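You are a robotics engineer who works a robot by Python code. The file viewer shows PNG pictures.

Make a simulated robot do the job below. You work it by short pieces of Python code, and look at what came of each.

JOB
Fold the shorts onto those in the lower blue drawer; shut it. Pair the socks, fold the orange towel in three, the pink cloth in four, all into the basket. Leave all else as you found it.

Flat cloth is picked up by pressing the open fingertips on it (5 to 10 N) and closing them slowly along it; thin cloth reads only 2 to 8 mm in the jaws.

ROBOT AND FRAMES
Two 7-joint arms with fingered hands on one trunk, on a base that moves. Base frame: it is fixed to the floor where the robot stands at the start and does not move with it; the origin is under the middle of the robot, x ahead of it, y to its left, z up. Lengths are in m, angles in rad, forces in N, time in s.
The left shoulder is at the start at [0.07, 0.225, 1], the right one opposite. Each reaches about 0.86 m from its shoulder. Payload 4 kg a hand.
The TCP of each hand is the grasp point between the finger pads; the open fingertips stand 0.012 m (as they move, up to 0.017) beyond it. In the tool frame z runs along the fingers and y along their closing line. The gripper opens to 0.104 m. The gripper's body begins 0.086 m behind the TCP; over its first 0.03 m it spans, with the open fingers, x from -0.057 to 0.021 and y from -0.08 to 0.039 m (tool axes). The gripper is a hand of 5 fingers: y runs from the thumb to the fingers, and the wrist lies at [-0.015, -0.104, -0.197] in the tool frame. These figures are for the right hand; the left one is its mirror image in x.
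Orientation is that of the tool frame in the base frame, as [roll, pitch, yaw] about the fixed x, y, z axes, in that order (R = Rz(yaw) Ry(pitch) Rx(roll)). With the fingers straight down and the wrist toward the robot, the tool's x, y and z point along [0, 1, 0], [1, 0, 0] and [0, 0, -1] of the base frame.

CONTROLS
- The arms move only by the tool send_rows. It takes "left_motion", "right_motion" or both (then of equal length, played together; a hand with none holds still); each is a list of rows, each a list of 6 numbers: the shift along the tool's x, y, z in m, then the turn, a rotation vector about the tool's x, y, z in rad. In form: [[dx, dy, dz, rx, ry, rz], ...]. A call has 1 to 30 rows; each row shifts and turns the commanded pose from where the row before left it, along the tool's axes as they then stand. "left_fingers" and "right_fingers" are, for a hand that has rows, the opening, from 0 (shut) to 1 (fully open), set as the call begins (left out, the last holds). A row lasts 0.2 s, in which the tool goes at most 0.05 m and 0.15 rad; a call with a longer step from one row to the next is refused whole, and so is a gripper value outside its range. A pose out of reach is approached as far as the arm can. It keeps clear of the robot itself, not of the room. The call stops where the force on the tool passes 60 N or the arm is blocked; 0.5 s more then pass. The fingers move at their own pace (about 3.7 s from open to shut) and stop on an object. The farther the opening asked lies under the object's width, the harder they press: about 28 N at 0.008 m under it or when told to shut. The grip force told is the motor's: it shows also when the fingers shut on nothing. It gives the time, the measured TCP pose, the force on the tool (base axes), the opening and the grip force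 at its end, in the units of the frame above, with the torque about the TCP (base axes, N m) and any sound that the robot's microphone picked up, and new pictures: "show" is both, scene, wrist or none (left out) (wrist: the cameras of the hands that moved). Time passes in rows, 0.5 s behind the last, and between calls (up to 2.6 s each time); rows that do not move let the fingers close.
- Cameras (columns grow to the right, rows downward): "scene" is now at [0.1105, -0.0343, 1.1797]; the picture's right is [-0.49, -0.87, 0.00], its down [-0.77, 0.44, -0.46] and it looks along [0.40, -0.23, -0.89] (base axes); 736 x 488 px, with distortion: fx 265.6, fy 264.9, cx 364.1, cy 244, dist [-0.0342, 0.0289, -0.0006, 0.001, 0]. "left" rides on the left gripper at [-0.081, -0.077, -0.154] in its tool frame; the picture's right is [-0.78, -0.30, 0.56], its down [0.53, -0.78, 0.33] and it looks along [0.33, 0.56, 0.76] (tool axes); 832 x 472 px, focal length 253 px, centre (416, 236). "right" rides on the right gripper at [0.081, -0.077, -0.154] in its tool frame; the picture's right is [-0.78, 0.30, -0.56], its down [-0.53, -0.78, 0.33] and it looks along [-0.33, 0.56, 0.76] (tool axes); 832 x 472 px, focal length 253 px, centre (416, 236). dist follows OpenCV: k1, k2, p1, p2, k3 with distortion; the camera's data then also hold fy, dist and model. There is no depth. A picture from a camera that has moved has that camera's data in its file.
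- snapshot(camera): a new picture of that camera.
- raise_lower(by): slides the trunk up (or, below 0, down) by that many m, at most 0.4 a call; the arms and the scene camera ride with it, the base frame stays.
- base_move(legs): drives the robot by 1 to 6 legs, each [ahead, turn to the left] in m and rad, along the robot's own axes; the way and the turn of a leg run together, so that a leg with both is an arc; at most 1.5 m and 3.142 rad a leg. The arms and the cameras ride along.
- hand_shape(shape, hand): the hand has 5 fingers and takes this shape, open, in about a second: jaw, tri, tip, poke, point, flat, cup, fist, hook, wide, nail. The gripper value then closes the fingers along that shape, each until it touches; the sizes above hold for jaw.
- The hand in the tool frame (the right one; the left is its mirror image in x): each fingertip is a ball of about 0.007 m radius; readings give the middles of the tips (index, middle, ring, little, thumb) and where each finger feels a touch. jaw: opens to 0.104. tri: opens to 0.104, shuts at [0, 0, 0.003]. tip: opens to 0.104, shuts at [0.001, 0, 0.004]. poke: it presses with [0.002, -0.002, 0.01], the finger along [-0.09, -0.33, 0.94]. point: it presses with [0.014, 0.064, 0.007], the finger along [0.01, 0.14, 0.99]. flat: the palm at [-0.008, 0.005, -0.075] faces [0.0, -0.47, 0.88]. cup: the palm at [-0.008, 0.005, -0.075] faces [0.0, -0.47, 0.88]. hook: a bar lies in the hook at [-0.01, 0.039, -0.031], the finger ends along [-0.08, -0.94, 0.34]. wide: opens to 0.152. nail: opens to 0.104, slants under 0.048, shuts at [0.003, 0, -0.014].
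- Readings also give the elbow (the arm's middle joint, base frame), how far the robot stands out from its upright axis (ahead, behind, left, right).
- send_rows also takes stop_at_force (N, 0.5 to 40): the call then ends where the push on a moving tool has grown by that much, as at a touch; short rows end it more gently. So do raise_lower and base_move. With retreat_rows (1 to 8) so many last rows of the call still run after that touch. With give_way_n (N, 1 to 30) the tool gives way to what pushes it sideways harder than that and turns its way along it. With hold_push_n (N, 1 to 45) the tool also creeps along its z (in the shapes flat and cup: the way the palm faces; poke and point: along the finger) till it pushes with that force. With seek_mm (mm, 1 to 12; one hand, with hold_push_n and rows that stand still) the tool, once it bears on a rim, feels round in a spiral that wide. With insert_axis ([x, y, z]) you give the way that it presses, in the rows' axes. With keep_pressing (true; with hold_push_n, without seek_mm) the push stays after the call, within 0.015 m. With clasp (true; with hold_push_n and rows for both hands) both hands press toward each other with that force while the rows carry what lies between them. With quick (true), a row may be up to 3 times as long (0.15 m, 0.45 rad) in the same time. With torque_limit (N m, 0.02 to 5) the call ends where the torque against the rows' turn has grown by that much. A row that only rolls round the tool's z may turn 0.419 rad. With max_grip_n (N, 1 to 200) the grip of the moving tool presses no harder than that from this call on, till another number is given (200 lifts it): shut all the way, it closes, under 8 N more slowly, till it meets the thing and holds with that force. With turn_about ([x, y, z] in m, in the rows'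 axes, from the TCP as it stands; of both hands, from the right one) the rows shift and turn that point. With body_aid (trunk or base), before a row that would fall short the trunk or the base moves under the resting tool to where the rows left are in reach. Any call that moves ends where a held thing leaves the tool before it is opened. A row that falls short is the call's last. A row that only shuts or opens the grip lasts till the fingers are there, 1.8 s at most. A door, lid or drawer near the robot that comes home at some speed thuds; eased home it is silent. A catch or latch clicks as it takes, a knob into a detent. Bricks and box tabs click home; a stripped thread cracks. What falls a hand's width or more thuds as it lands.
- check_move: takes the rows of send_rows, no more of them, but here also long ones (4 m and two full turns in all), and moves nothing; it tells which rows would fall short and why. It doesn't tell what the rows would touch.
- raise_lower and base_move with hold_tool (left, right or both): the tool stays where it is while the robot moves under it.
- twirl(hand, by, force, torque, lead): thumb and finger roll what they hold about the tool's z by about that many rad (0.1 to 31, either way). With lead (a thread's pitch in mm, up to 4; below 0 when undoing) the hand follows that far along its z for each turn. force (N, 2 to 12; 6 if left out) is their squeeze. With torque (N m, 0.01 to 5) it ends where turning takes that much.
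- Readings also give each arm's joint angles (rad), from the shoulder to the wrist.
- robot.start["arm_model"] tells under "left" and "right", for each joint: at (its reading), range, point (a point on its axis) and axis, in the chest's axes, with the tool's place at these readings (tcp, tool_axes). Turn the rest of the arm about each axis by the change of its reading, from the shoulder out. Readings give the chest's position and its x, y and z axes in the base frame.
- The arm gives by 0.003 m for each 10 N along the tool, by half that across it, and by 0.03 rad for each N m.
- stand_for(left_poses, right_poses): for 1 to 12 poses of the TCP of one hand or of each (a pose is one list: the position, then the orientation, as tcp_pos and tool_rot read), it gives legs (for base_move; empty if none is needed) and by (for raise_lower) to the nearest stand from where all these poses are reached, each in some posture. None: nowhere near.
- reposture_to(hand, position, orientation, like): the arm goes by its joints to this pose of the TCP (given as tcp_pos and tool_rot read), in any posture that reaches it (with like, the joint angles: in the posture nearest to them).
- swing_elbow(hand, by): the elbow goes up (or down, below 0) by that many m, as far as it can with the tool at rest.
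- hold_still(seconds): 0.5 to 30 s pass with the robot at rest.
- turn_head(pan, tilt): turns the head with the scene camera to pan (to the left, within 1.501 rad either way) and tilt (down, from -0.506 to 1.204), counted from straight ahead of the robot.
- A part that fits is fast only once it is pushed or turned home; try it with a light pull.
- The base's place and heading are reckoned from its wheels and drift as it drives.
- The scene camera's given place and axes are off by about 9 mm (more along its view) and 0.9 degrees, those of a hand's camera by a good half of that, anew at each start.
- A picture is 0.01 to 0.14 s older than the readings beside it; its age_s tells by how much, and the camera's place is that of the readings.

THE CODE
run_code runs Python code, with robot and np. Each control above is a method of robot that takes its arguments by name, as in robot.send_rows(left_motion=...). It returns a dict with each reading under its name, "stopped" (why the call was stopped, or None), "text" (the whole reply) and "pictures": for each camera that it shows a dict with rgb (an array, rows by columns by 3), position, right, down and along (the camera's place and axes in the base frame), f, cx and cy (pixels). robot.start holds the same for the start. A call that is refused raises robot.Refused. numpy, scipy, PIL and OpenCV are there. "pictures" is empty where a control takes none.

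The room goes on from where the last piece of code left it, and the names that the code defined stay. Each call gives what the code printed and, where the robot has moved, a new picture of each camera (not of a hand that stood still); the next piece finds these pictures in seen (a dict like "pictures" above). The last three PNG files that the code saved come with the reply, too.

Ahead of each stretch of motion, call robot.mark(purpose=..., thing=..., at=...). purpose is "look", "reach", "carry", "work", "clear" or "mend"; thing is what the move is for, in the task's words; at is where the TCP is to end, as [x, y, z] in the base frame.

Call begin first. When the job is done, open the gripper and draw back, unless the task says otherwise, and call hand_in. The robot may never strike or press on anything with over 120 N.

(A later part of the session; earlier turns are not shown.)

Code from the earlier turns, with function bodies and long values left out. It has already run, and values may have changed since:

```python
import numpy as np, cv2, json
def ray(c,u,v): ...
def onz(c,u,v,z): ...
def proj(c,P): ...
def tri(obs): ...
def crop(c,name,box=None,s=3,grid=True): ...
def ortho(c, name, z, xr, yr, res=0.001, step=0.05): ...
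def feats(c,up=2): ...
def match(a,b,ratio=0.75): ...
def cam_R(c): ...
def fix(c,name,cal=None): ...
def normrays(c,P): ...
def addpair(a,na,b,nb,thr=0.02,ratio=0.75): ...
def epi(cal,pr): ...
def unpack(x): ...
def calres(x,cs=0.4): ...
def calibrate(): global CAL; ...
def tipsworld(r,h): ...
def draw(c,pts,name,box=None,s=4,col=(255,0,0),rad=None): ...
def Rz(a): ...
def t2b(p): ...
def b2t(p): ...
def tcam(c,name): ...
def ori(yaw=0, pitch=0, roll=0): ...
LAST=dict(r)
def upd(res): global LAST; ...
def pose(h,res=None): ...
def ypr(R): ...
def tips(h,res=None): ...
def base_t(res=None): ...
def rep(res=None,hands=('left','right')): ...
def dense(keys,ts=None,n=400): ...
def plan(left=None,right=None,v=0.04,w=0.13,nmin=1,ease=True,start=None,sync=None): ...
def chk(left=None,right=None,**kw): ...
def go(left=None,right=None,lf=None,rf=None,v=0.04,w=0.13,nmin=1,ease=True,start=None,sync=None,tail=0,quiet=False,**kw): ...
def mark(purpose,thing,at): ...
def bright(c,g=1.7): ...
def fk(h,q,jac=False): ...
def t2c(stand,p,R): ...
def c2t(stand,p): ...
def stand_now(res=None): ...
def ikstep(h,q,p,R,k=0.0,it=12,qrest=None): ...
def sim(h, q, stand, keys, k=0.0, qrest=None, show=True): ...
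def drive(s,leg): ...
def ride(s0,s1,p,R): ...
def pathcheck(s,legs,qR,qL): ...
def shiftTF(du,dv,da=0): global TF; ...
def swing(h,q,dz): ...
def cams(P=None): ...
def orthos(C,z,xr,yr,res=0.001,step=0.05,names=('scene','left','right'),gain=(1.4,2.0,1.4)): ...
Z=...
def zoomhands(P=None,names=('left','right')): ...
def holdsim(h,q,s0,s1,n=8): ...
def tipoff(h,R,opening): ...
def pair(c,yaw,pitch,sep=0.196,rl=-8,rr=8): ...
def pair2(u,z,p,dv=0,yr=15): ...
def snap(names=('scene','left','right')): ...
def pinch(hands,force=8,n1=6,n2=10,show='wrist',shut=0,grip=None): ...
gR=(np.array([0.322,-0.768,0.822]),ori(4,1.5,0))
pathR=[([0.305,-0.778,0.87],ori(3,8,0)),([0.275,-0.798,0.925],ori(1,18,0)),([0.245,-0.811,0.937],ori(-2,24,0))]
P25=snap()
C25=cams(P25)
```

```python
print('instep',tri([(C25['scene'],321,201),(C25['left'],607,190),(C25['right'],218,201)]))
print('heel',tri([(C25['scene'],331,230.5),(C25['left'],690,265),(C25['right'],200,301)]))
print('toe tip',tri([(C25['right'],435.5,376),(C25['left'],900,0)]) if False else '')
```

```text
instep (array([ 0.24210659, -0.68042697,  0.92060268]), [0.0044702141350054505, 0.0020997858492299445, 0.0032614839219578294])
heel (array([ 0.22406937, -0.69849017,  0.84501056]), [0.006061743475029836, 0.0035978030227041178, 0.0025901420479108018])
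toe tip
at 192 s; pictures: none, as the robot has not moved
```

```python
pathL=[([0.285,-0.549,0.895],ori(-4,30,0)),([0.245,-0.548,0.868],ori(-6,35,0)),([0.19,-0.546,0.845],ori(-8,38,0)),([0.137,-0.545,0.826],ori(-9,38,0))]
pathR=[([0.265,-0.810,0.895],ori(-4,30,0)),([0.215,-0.810,0.868],ori(-6,35,0)),([0.152,-0.810,0.845],ori(-8,38,0)),([0.097,-0.809,0.826],ori(-9,38,0))]
o=sim('right',LAST['right_joint angles'],stand_now(),[pose('right')]+pathR);o2=sim('left',LAST['left_joint angles'],stand_now(),[pose('left')]+pathL)
if chk(left=pathL,right=pathR,v=0.025):
    go(left=pathL,right=pathR,v=0.025,show='both')
    P26=dict(LAST['pictures']);C26=cams(P26)
    orthos(C26,0.808,(-0.02,0.33),(-0.95,-0.45),res=0.0005,gain=(2.0,2.8,2.0))
```

```text
right end q [0.88, 0.4, -1.68, 2.07, -0.47, -1.82, 1.65] elbow [-0.09 -1.1   0.93] max err 0.0 0.0 elbow v [-1.11 -1.1 ] zmin 0.93
left end q [0.04, 0.95, -0.59, 2.19, -0.41, -0.74, 1.29] elbow [-0.27 -0.27  0.93] max err 0.0 0.0 elbow v [-0.32 -0.27] zmin 0.93
11 rows; every row is in reach
t 194.3 stopped None base [-0.386 -0.756 -0.036] chest z 1.1332 out [0.53, 0.27, 0.57, 0.4]
  left [ 0.1379 -0.5444  0.8259] ypr [-9.1 38.6  0.1] F [-0.1  0.3  0.9] w 0.0 g 11.7 elb [-0.28 -0.27  0.93] q [0.02, 0.95, -0.58, 2.2, -0.44, -0.73, 1.29]
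  right [ 0.0976 -0.8099  0.8264] ypr [-8.7 38.  -0.1] F [ 0.  -2.  -0.4] w 0.0 g 27.6 elb [-0.08 -1.1   0.94] q [0.89, 0.41, -1.7, 2.09, -0.47, -1.83, 1.65]
    left joints allow a turn about the tool's z of : [0.873, -2.094]
    right joints allow a turn about the tool's z of : [1.047, -2.269]
    stops so far : 1
at 195 s; pictures: scene, right, left, a.png, b.png, c.png
```

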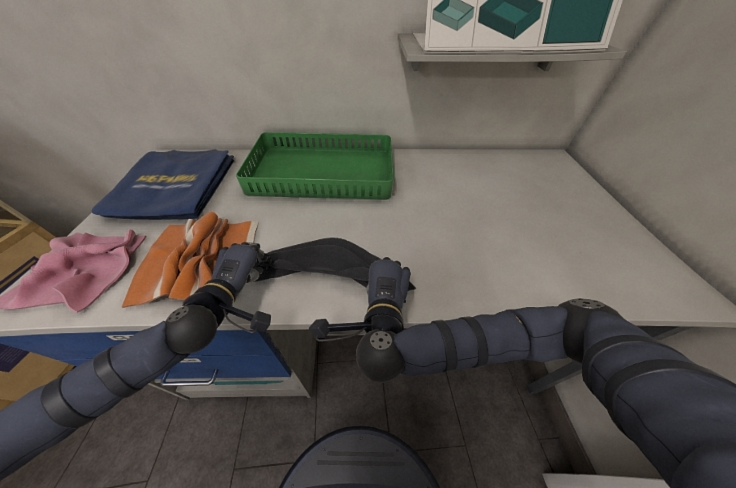

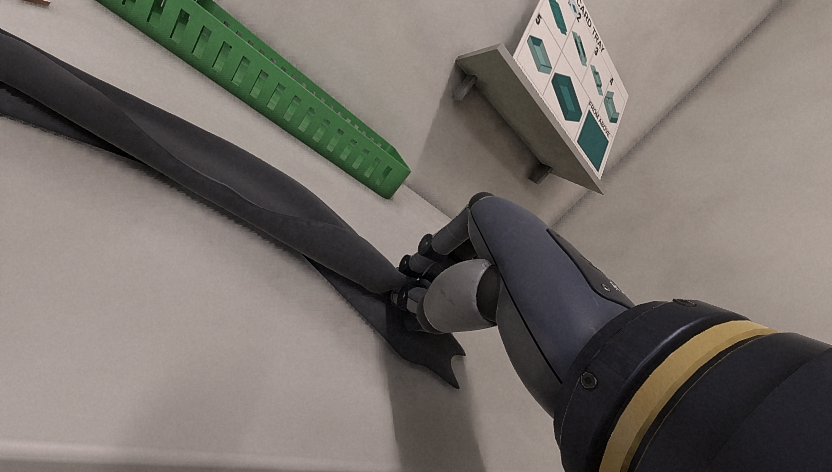

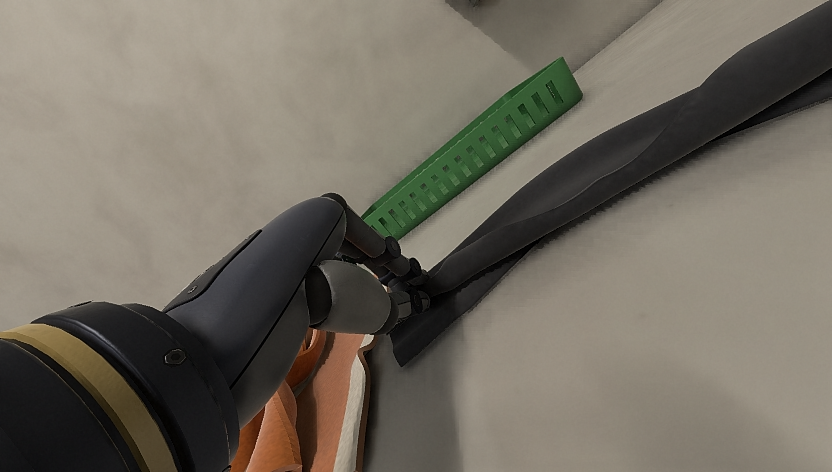

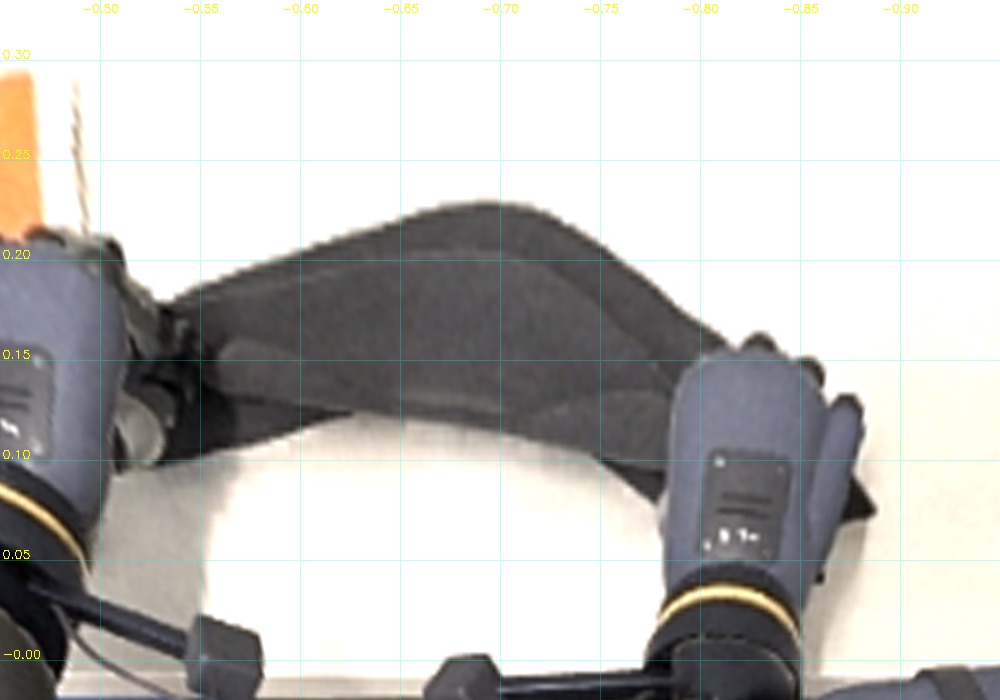

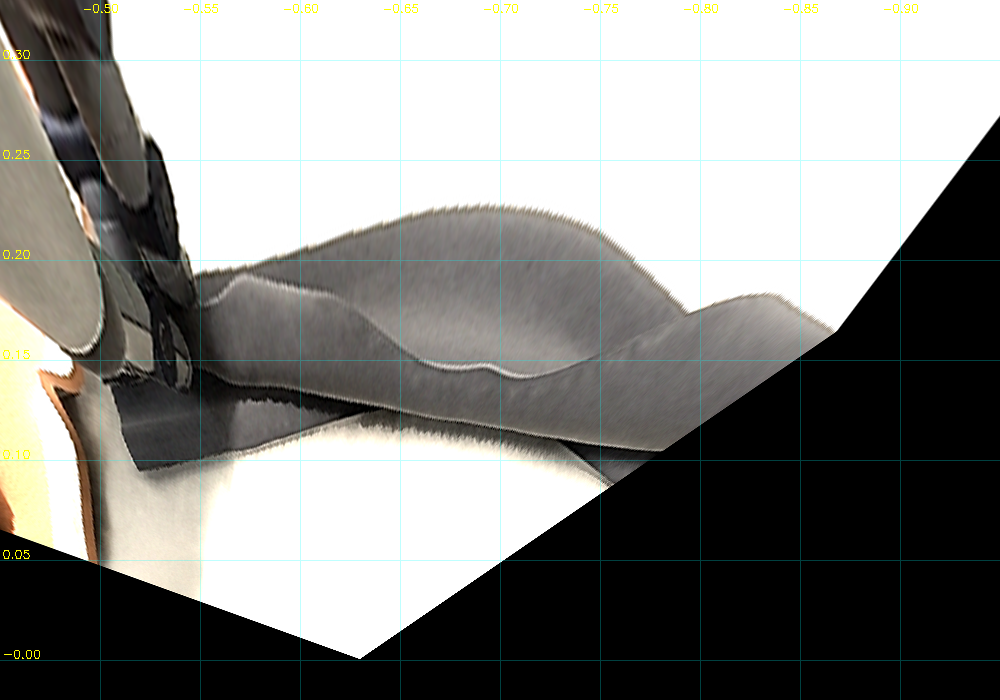

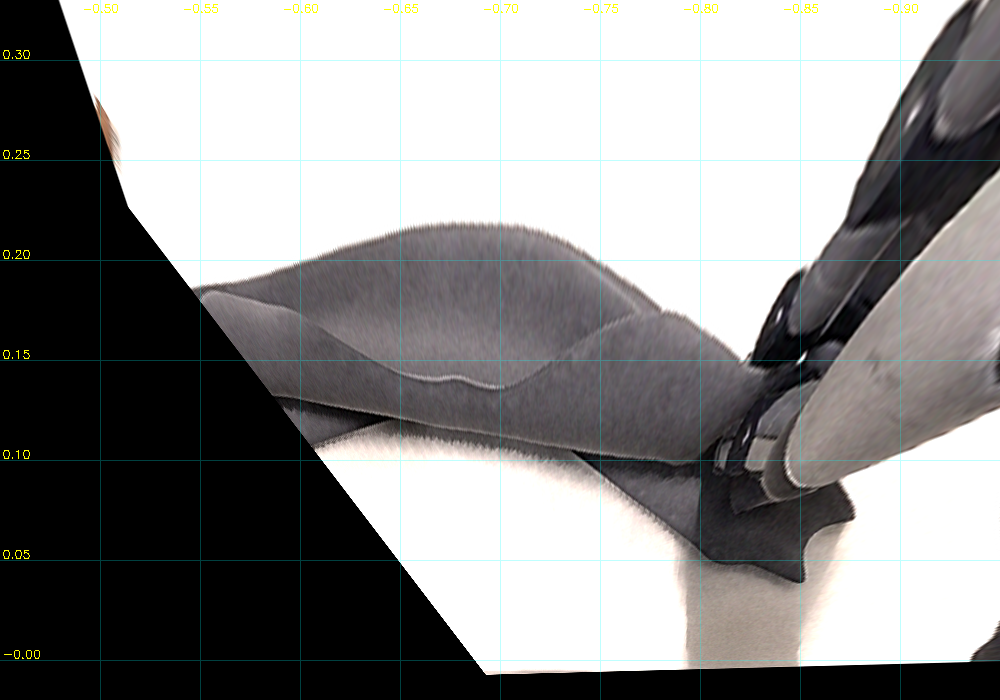

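```python
pathL=[([0.147,-0.556,0.828],ori(5,40,0))];pathR=[([0.110,-0.797,0.828],ori(-26,40,0))]
if chk(left=pathL,right=pathR,v=0.01,w=0.08):
    go(left=pathL,right=pathR,v=0.01,w=0.08,show='both')
    P27=dict(LAST['pictures']);C27=cams(P27)
    orthos(C27,0.808,(-0.02,0.33),(-0.95,-0.45),res=0.0005,gain=(2.0,2.8,2.0))
```

```text
6 rows; every row is in reach
t 196.2 stopped None base [-0.386 -0.756 -0.036] chest z 1.133 out [0.54, 0.27, 0.51, 0.32]
  left [ 0.1468 -0.5565  0.8274] ypr [ 4.6 39.7  0.2] F [-0.6 -0.  -1.9] w 0.0 g 11.0 elb [-0.27 -0.33  0.88] q [0.06, 0.71, -0.62, 2.19, -0.58, -1.03, 1.22]
  right [ 0.1091 -0.7968  0.8281] ypr [-25.8  39.9  -0.5] F [-2.1 -1.9 -0.8] w 0.0 g 28.1 elb [-0.11 -1.03  0.88] q [0.7, 0.17, -1.47, 1.85, -0.67, -2.01, 1.51]
    left joints allow a turn about the tool's z of : [5.411, -1.571]
    right joints allow a turn about the tool's z of : [0.524, -5.236]
    stops so far : 1
at 196 s; pictures: scene, right, left, a.png, b.png, c.png
```

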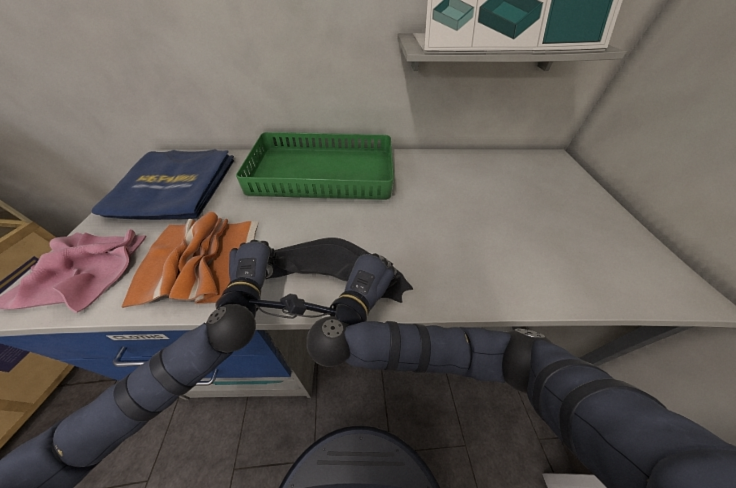

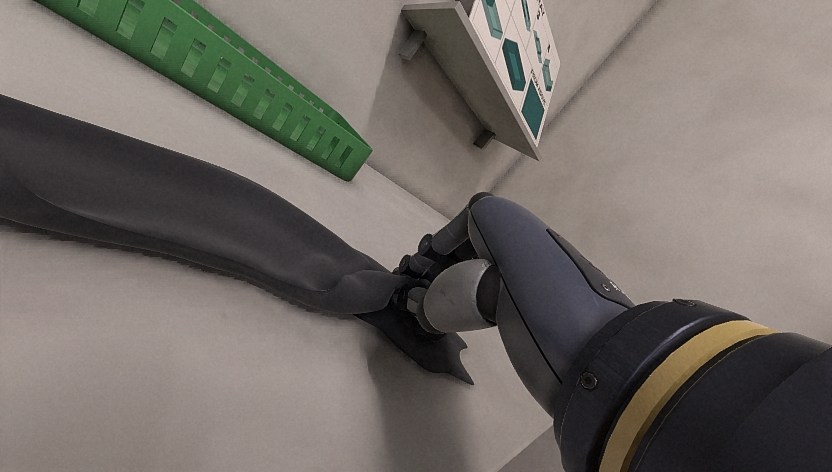

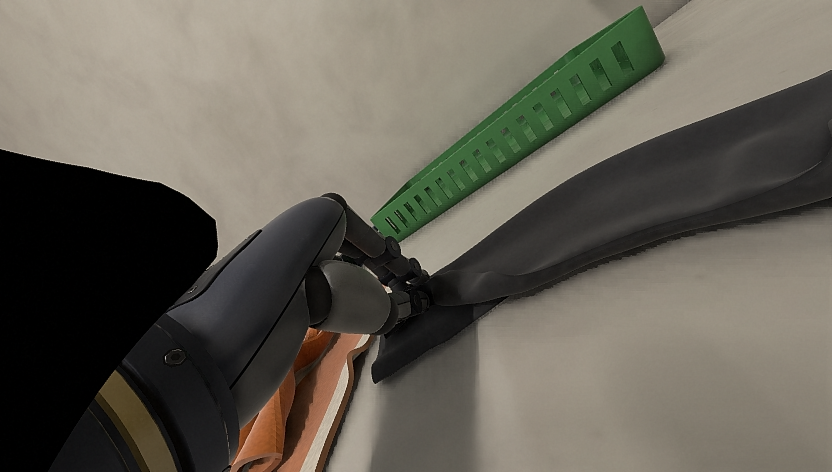

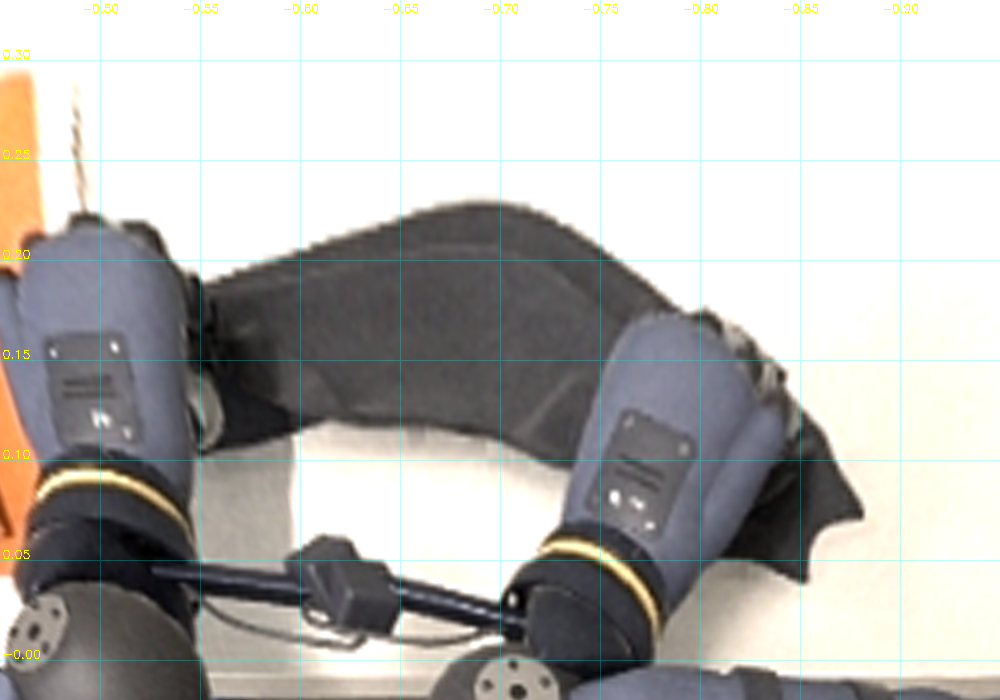

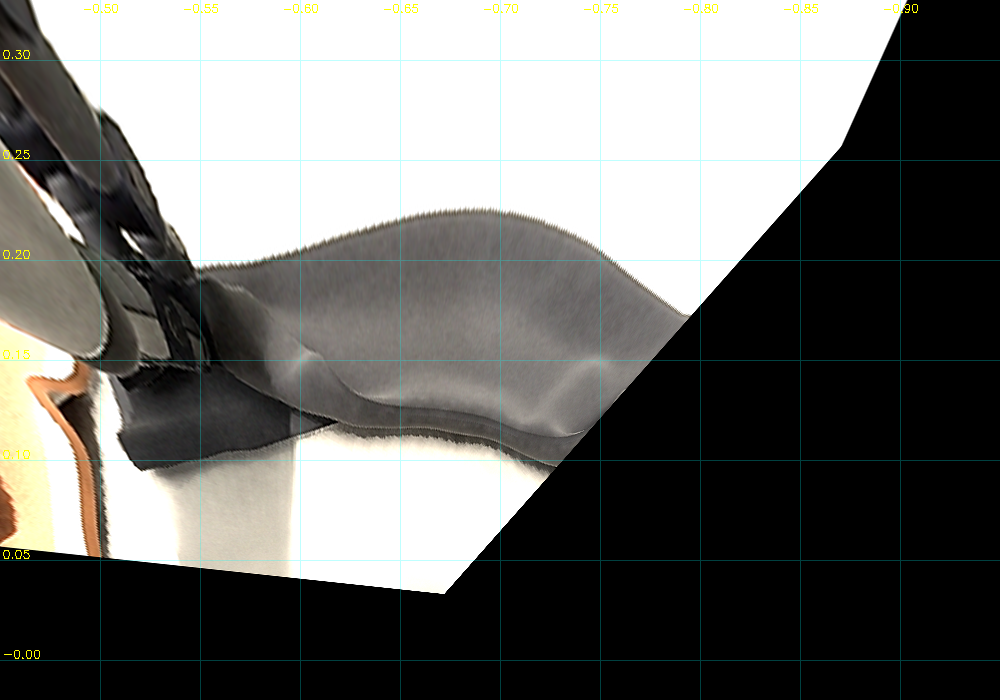

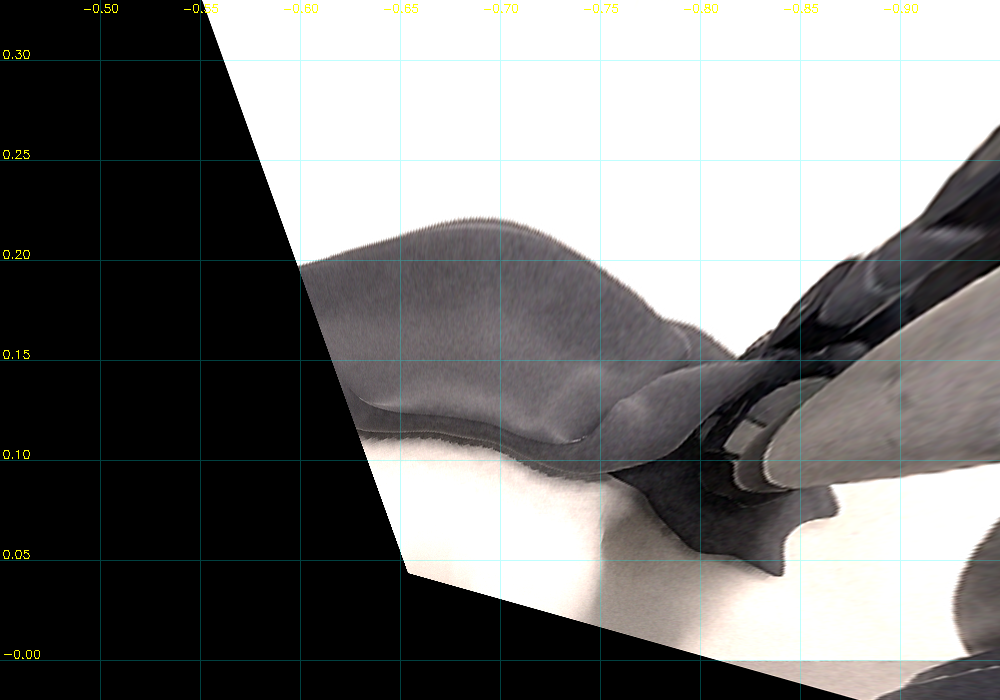

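```python
mark('clear','socks',[0.1,-0.52,0.92])
upd(robot.send_rows(left_motion=Z*3,right_motion=Z*3,left_fingers=0.3,right_fingers=0.3))
pathL=[([0.112,-0.548,0.829],ori(0,34,0)),([0.085,-0.535,0.85],ori(-5,26,0)),([0.10,-0.50,0.93],ori(-20,12,0))]
pathR=[([0.075,-0.795,0.829],ori(-20,34,0)),([0.048,-0.805,0.85],ori(-12,26,0)),([0.08,-0.88,0.93],ori(0,12,0))]
if chk(left=pathL,right=pathR,v=0.025):
    go(left=pathL,right=pathR,v=0.025,show='both')
```

```text
10 rows; every row is in reach
t 200.2 stopped None base [-0.386 -0.756 -0.036] chest z 1.132 out [0.53, 0.27, 0.62, 0.47]
  left [ 0.1001 -0.4997  0.9308] ypr [-20.1  12.    0.2] F [ 0.1 -2.1  0.1] w 0.031 g 0.0 elb [-0.24 -0.21  1.07] q [0.43, 1.35, -0.45, 2.32, 0.94, -0.97, 0.64]
  right [ 0.08   -0.8808  0.9301] ypr [-0.  11.9  0.2] F [-0.7  0.  -2. ] w 0.0325 g 0.2 elb [-0.11 -1.15  0.94] q [0.77, 0.56, -0.86, 2.39, 0.32, -1.86, 1.04]
    left joints allow a turn about the tool's z of : [3.665, -1.047]
    right joints allow a turn about the tool's z of : [0.175, -4.538]
    stops so far : 1
at 200 s; pictures: scene, right, left
```

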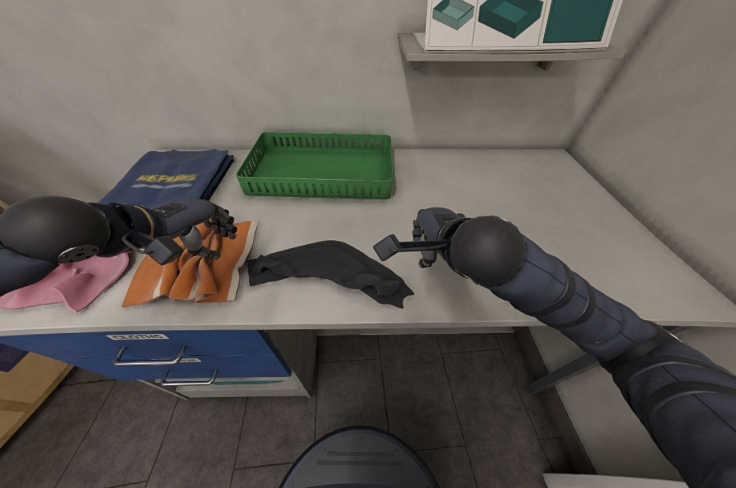

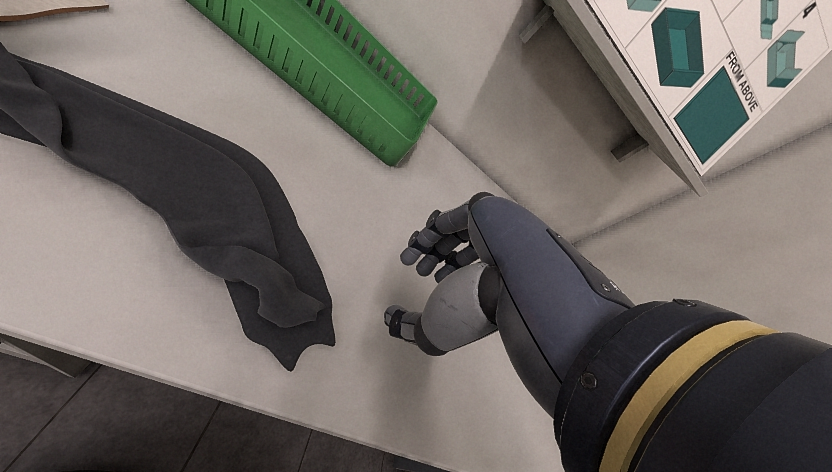

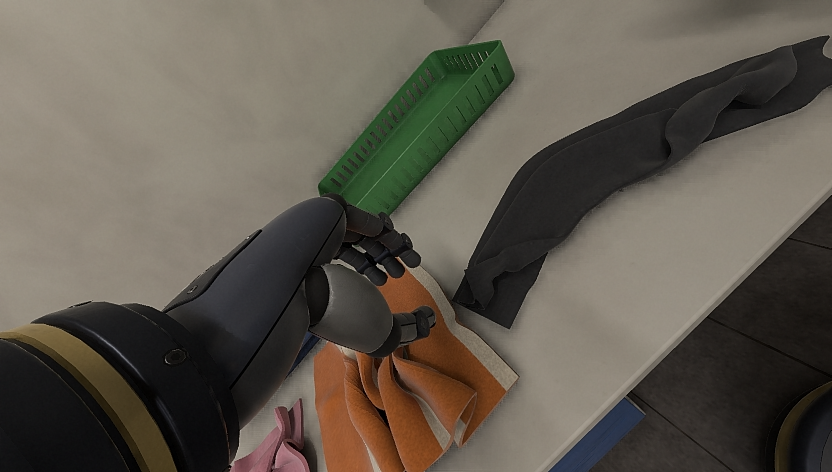

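```python
P28=dict(seen);C28=cams(P28)
def gam(c,g=0.55,k=1.25):
    o=dict(c);o['rgb']=np.clip(255*k*(c['rgb']/255.)**g,0,255).astype(np.uint8);return o
def stretch(c,lo=15,hi=80):
    o=dict(c);o['rgb']=np.clip((c['rgb'].astype(float)-lo)*255/(hi-lo),0,255).astype(np.uint8);return o
ortho(stretch(C28['scene'],15,85),'a.png',0.810,(-0.02,0.28),(-0.92,-0.46),res=0.0004)
crop(stretch(P28['left'],10,60),'b.png',(430,20,832,350),s=3.2)
crop(stretch(P28['right'],20,85),'c.png',(0,30,360,390),s=3.2)
```

```text
at 200 s; pictures: a.png, b.png, c.png
```

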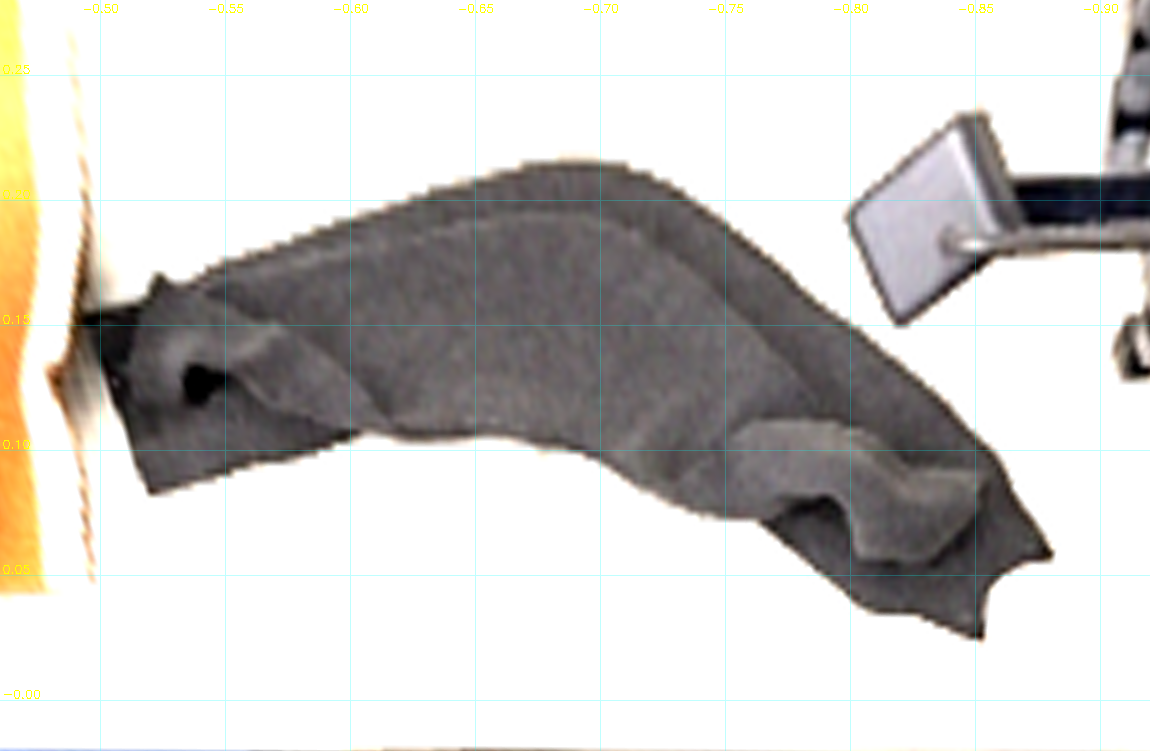

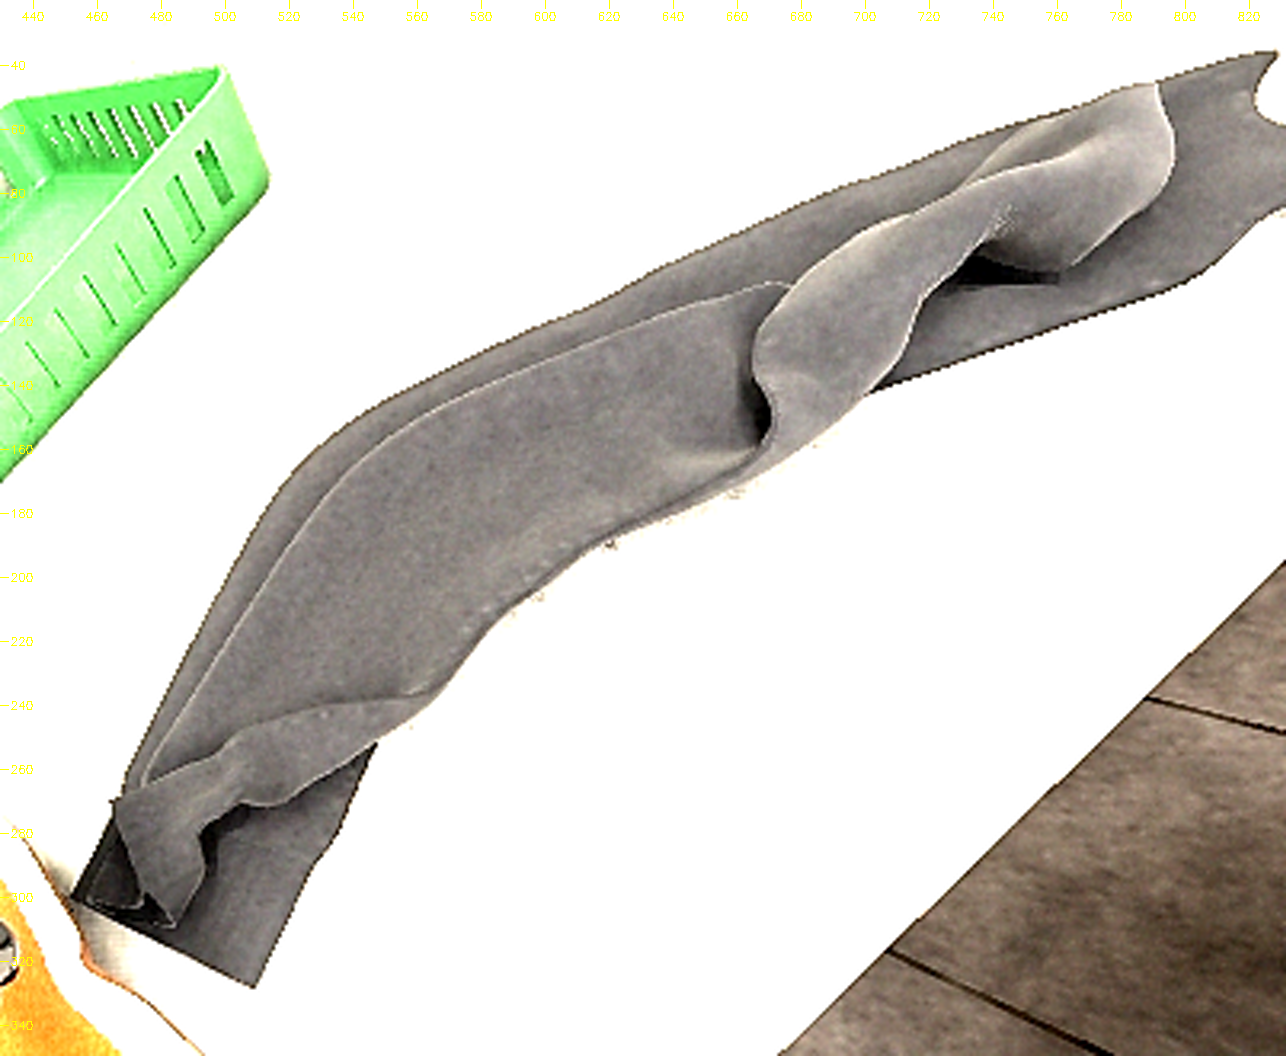

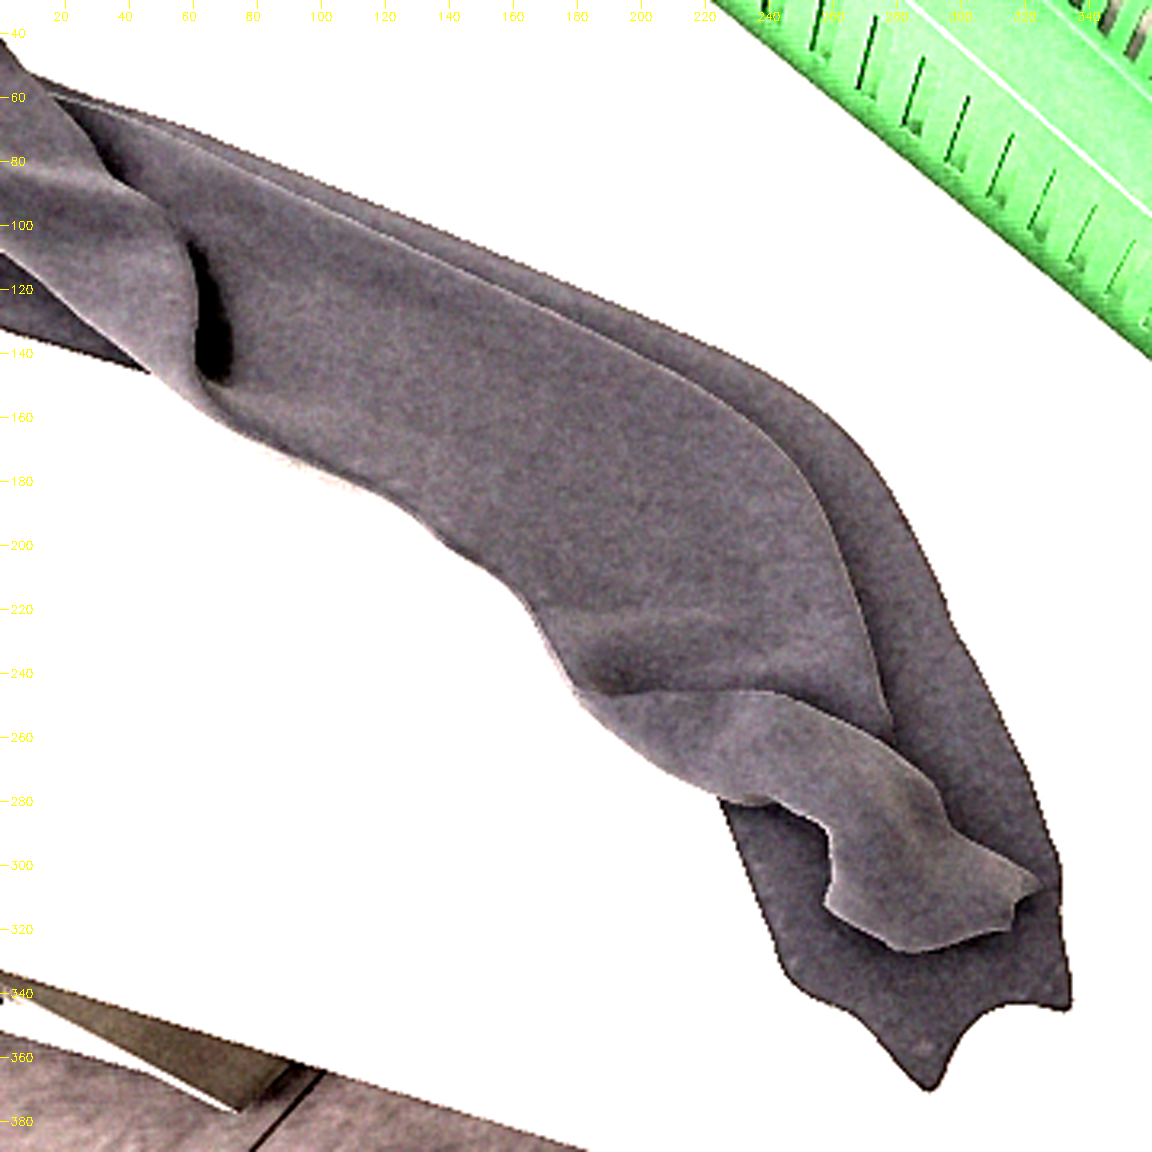

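```python
gR=(np.array([0.153,-0.692,0.824]),ori(79,1.5,0))
pathR=[([0.135,-0.76,0.905],ori(50,6,0)),(gR[0]+[0,-0.005,0.035],ori(76,2,0)),gR]
o=sim('right',LAST['right_joint angles'],stand_now(),[pose('right')]+pathR)
mark('reach','both socks at the heel',gR[0])
if chk(right=pathR):
    go(right=pathR,rf=0.62)
    mark('work','socks, pinch the pair',gR[0])
    pinch(['right'],9,n1=6,n2=9)
```

```text
right end q [0.99, 0.19, -1.05, 1.39, 1.22, -1.19, -0.47] elbow [-0.05 -1.04  0.96] max err 0.0 0.0 elbow v [-1.15 -1.04] zmin 0.94
13 rows; every row is in reach
t 203.2 stopped None base [-0.386 -0.756 -0.036] chest z 1.1316 out [0.6, 0.27, 0.62, 0.35]
  right [ 0.1537 -0.6918  0.8231] ypr [79.1  1.5  0. ] F [-0.1 -0.  -0.5] w 0.0628 g 0.1 elb [-0.04 -1.04  0.96] q [0.98, 0.2, -1.04, 1.41, 1.2, -1.2, -0.46]
    right joints allow a turn about the tool's z of : [2.094, -1.396]
    stops so far : 1
t 204.9 stopped None base [-0.386 -0.756 -0.036] chest z 1.1316 out [0.6, 0.27, 0.62, 0.35]
  right [ 0.1539 -0.6908  0.8147] ypr [79.   1.2 -0.3] F [-1.4 -2.1  8.4] w 0.0655 g 0.0 elb [-0.05 -1.04  0.95] q [0.97, 0.19, -1.05, 1.4, 1.19, -1.18, -0.47]
    left_mean force : [0.11, -2.24, -0.06]
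    right_mean force : [-1.55, -1.26, 5.06]
    right joints allow a turn about the tool's z of : [2.094, -1.222]
    stops so far : 1
right [[0.1553, -0.6509, 0.8107], [0.1718, -0.6548, 0.8112], [0.1889, -0.6573, 0.8162], [0.2031, -0.6582, 0.8274], [0.1462, -0.7306, 0.8108]]
t 209.6 stopped None base [-0.386 -0.756 -0.036] chest z 1.1316 out [0.6, 0.27, 0.62, 0.35]
  right [ 0.154  -0.6911  0.814 ] ypr [79.   1.4 -0.4] F [ 0.9 -2.3  9.1] w 0.0 g 28.3 elb [-0.05 -1.04  0.95] q [0.96, 0.19, -1.05, 1.4, 1.19, -1.18, -0.47]
    left_mean force : [0.39, -2.16, -0.02]
    right_mean force : [-0.07, -1.99, 9.16]
    right joints allow a turn about the tool's z of : [2.094, -1.222]
    stops so far : 1
at 210 s; pictures: scene, right, z.png
```

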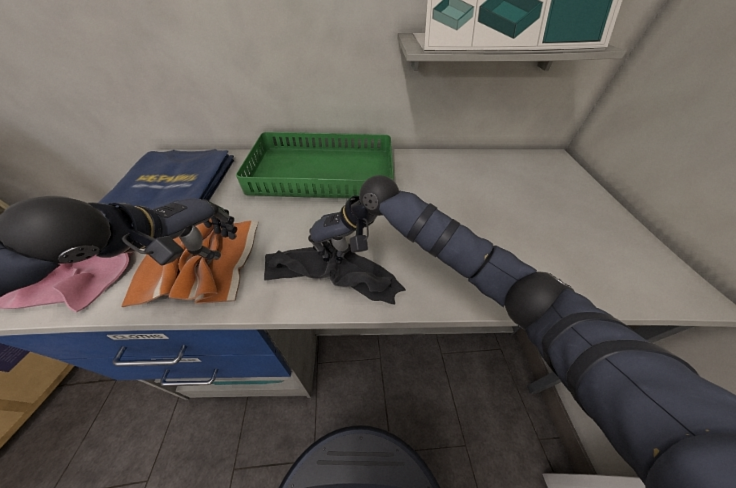

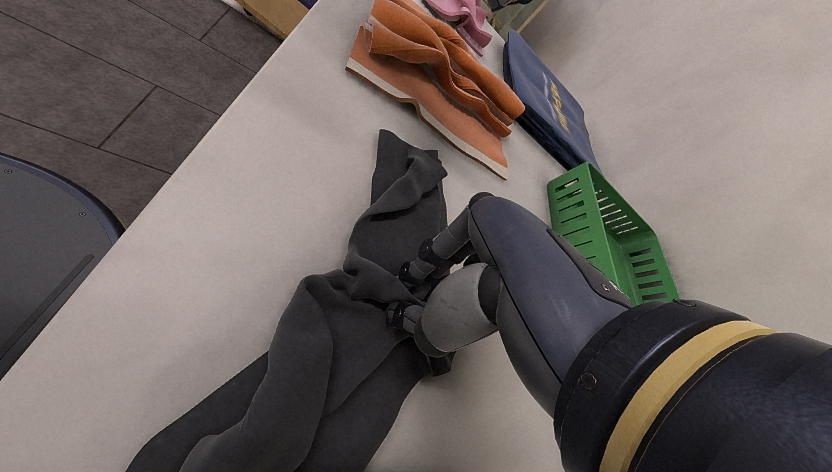

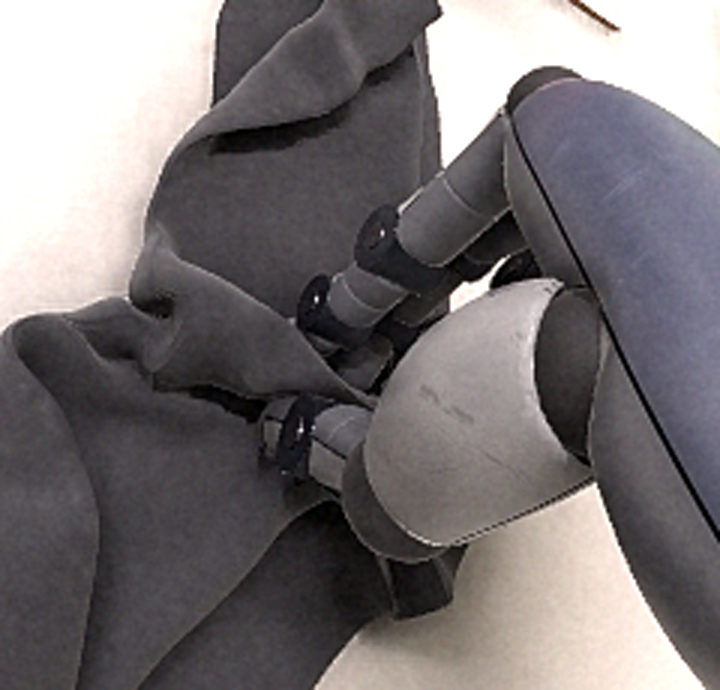

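```python
pathR=[([0.153,-0.691,0.90],ori(79,1.5,0)),([0.16,-0.70,1.01],ori(74,5,0)),([0.21,-0.75,1.075],ori(35,15,0)),([0.27,-0.785,1.09],ori(3,22,0))]
o=sim('right',LAST['right_joint angles'],stand_now(),[pose('right')]+pathR)
mark('carry','paired socks to the basket',[0.47,-0.79,0.83])
if chk(right=pathR):
    go(right=pathR,v=0.035,w=0.11)
```

```text
right end q [1.36, 0.23, -0.96, 1.62, 0.44, -1.57, 0.9] elbow [-0.01 -1.05  1.07] max err 0.0 0.0 elbow v [-1.08 -1.04] zmin 0.96
17 rows; every row is in reach
t 213.9 stopped None base [-0.386 -0.756 -0.036] chest z 1.1321 out [0.68, 0.27, 0.62, 0.36]
  right [ 0.2709 -0.7851  1.0847] ypr [ 3.  21.9 -0. ] F [-2.9 -1.1 -2. ] w 0.0 g 27.4 elb [-0.   -1.05  1.06] q [1.32, 0.23, -0.94, 1.65, 0.42, -1.58, 0.89]
    right joints allow a turn about the tool's z of : [1.92, -2.443]
    stops so far : 1
at 214 s; pictures: scene, right
```

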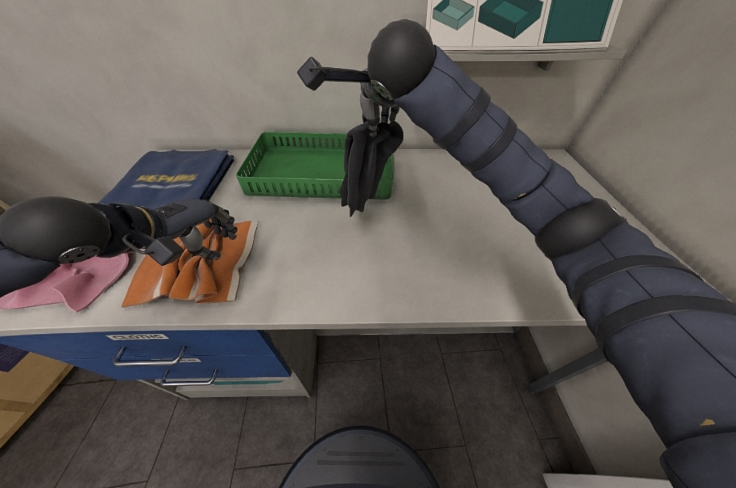

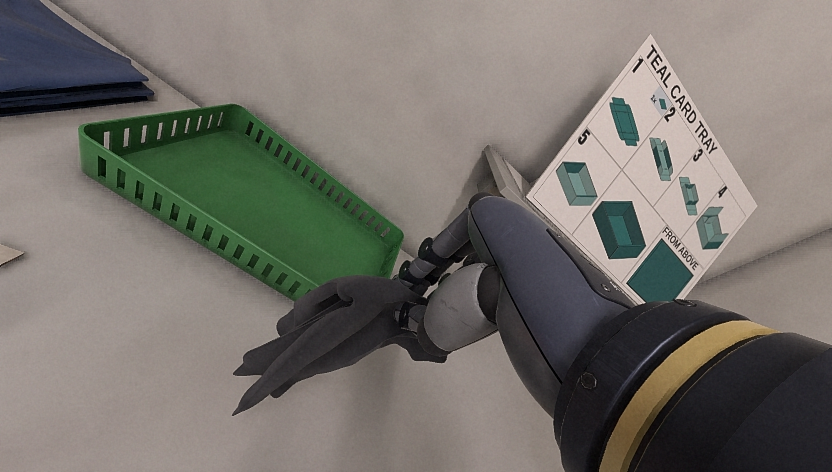

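```python
P29=snap();C29=cams(P29)
crop(stretch(P29['scene'],5,75),'a.png',(310,90,430,230),s=7)
crop(stretch(P29['right'],15,85),'b.png',(210,240,470,430),s=4.5)
crop(gam(P29['left']),'c.png',s=1.5)
s=C29['scene'];r_=C29['right']
print('toe',tri([(s,350.5,217),(r_,232,415)]))
print('rim FL',tri([(s,237,177),(r_,80,126)]),'rim BL',tri([(s,264,132),(r_,238,104)]))
for n,uv in dict(FL=(237,177),FR=(393,181),BR=(390,135),BL=(264,132)).items():print(n,onz(C28['scene'],*uv,0.877))
```

```text
toe (array([ 0.21468023, -0.74441255,  0.89230308]), [0.0003679992521021509, 0.0003679992521022641])
rim FL (array([ 0.43493168, -0.40034941,  0.85440743]), [0.0019003585364846063, 0.001900358536484698]) rim BL (array([ 0.6789737 , -0.43013694,  0.87347225]), [0.0008501727603675884, 0.0008501727603674116])
FL [ 0.39939403 -0.42044966  0.877     ]
FR [ 0.37659079 -0.8592747   0.877     ]
BR [ 0.64588558 -0.87361198  0.877     ]
BL [ 0.66988574 -0.43385773  0.877     ]
at 215 s; pictures: a.png, b.png, c.png
```

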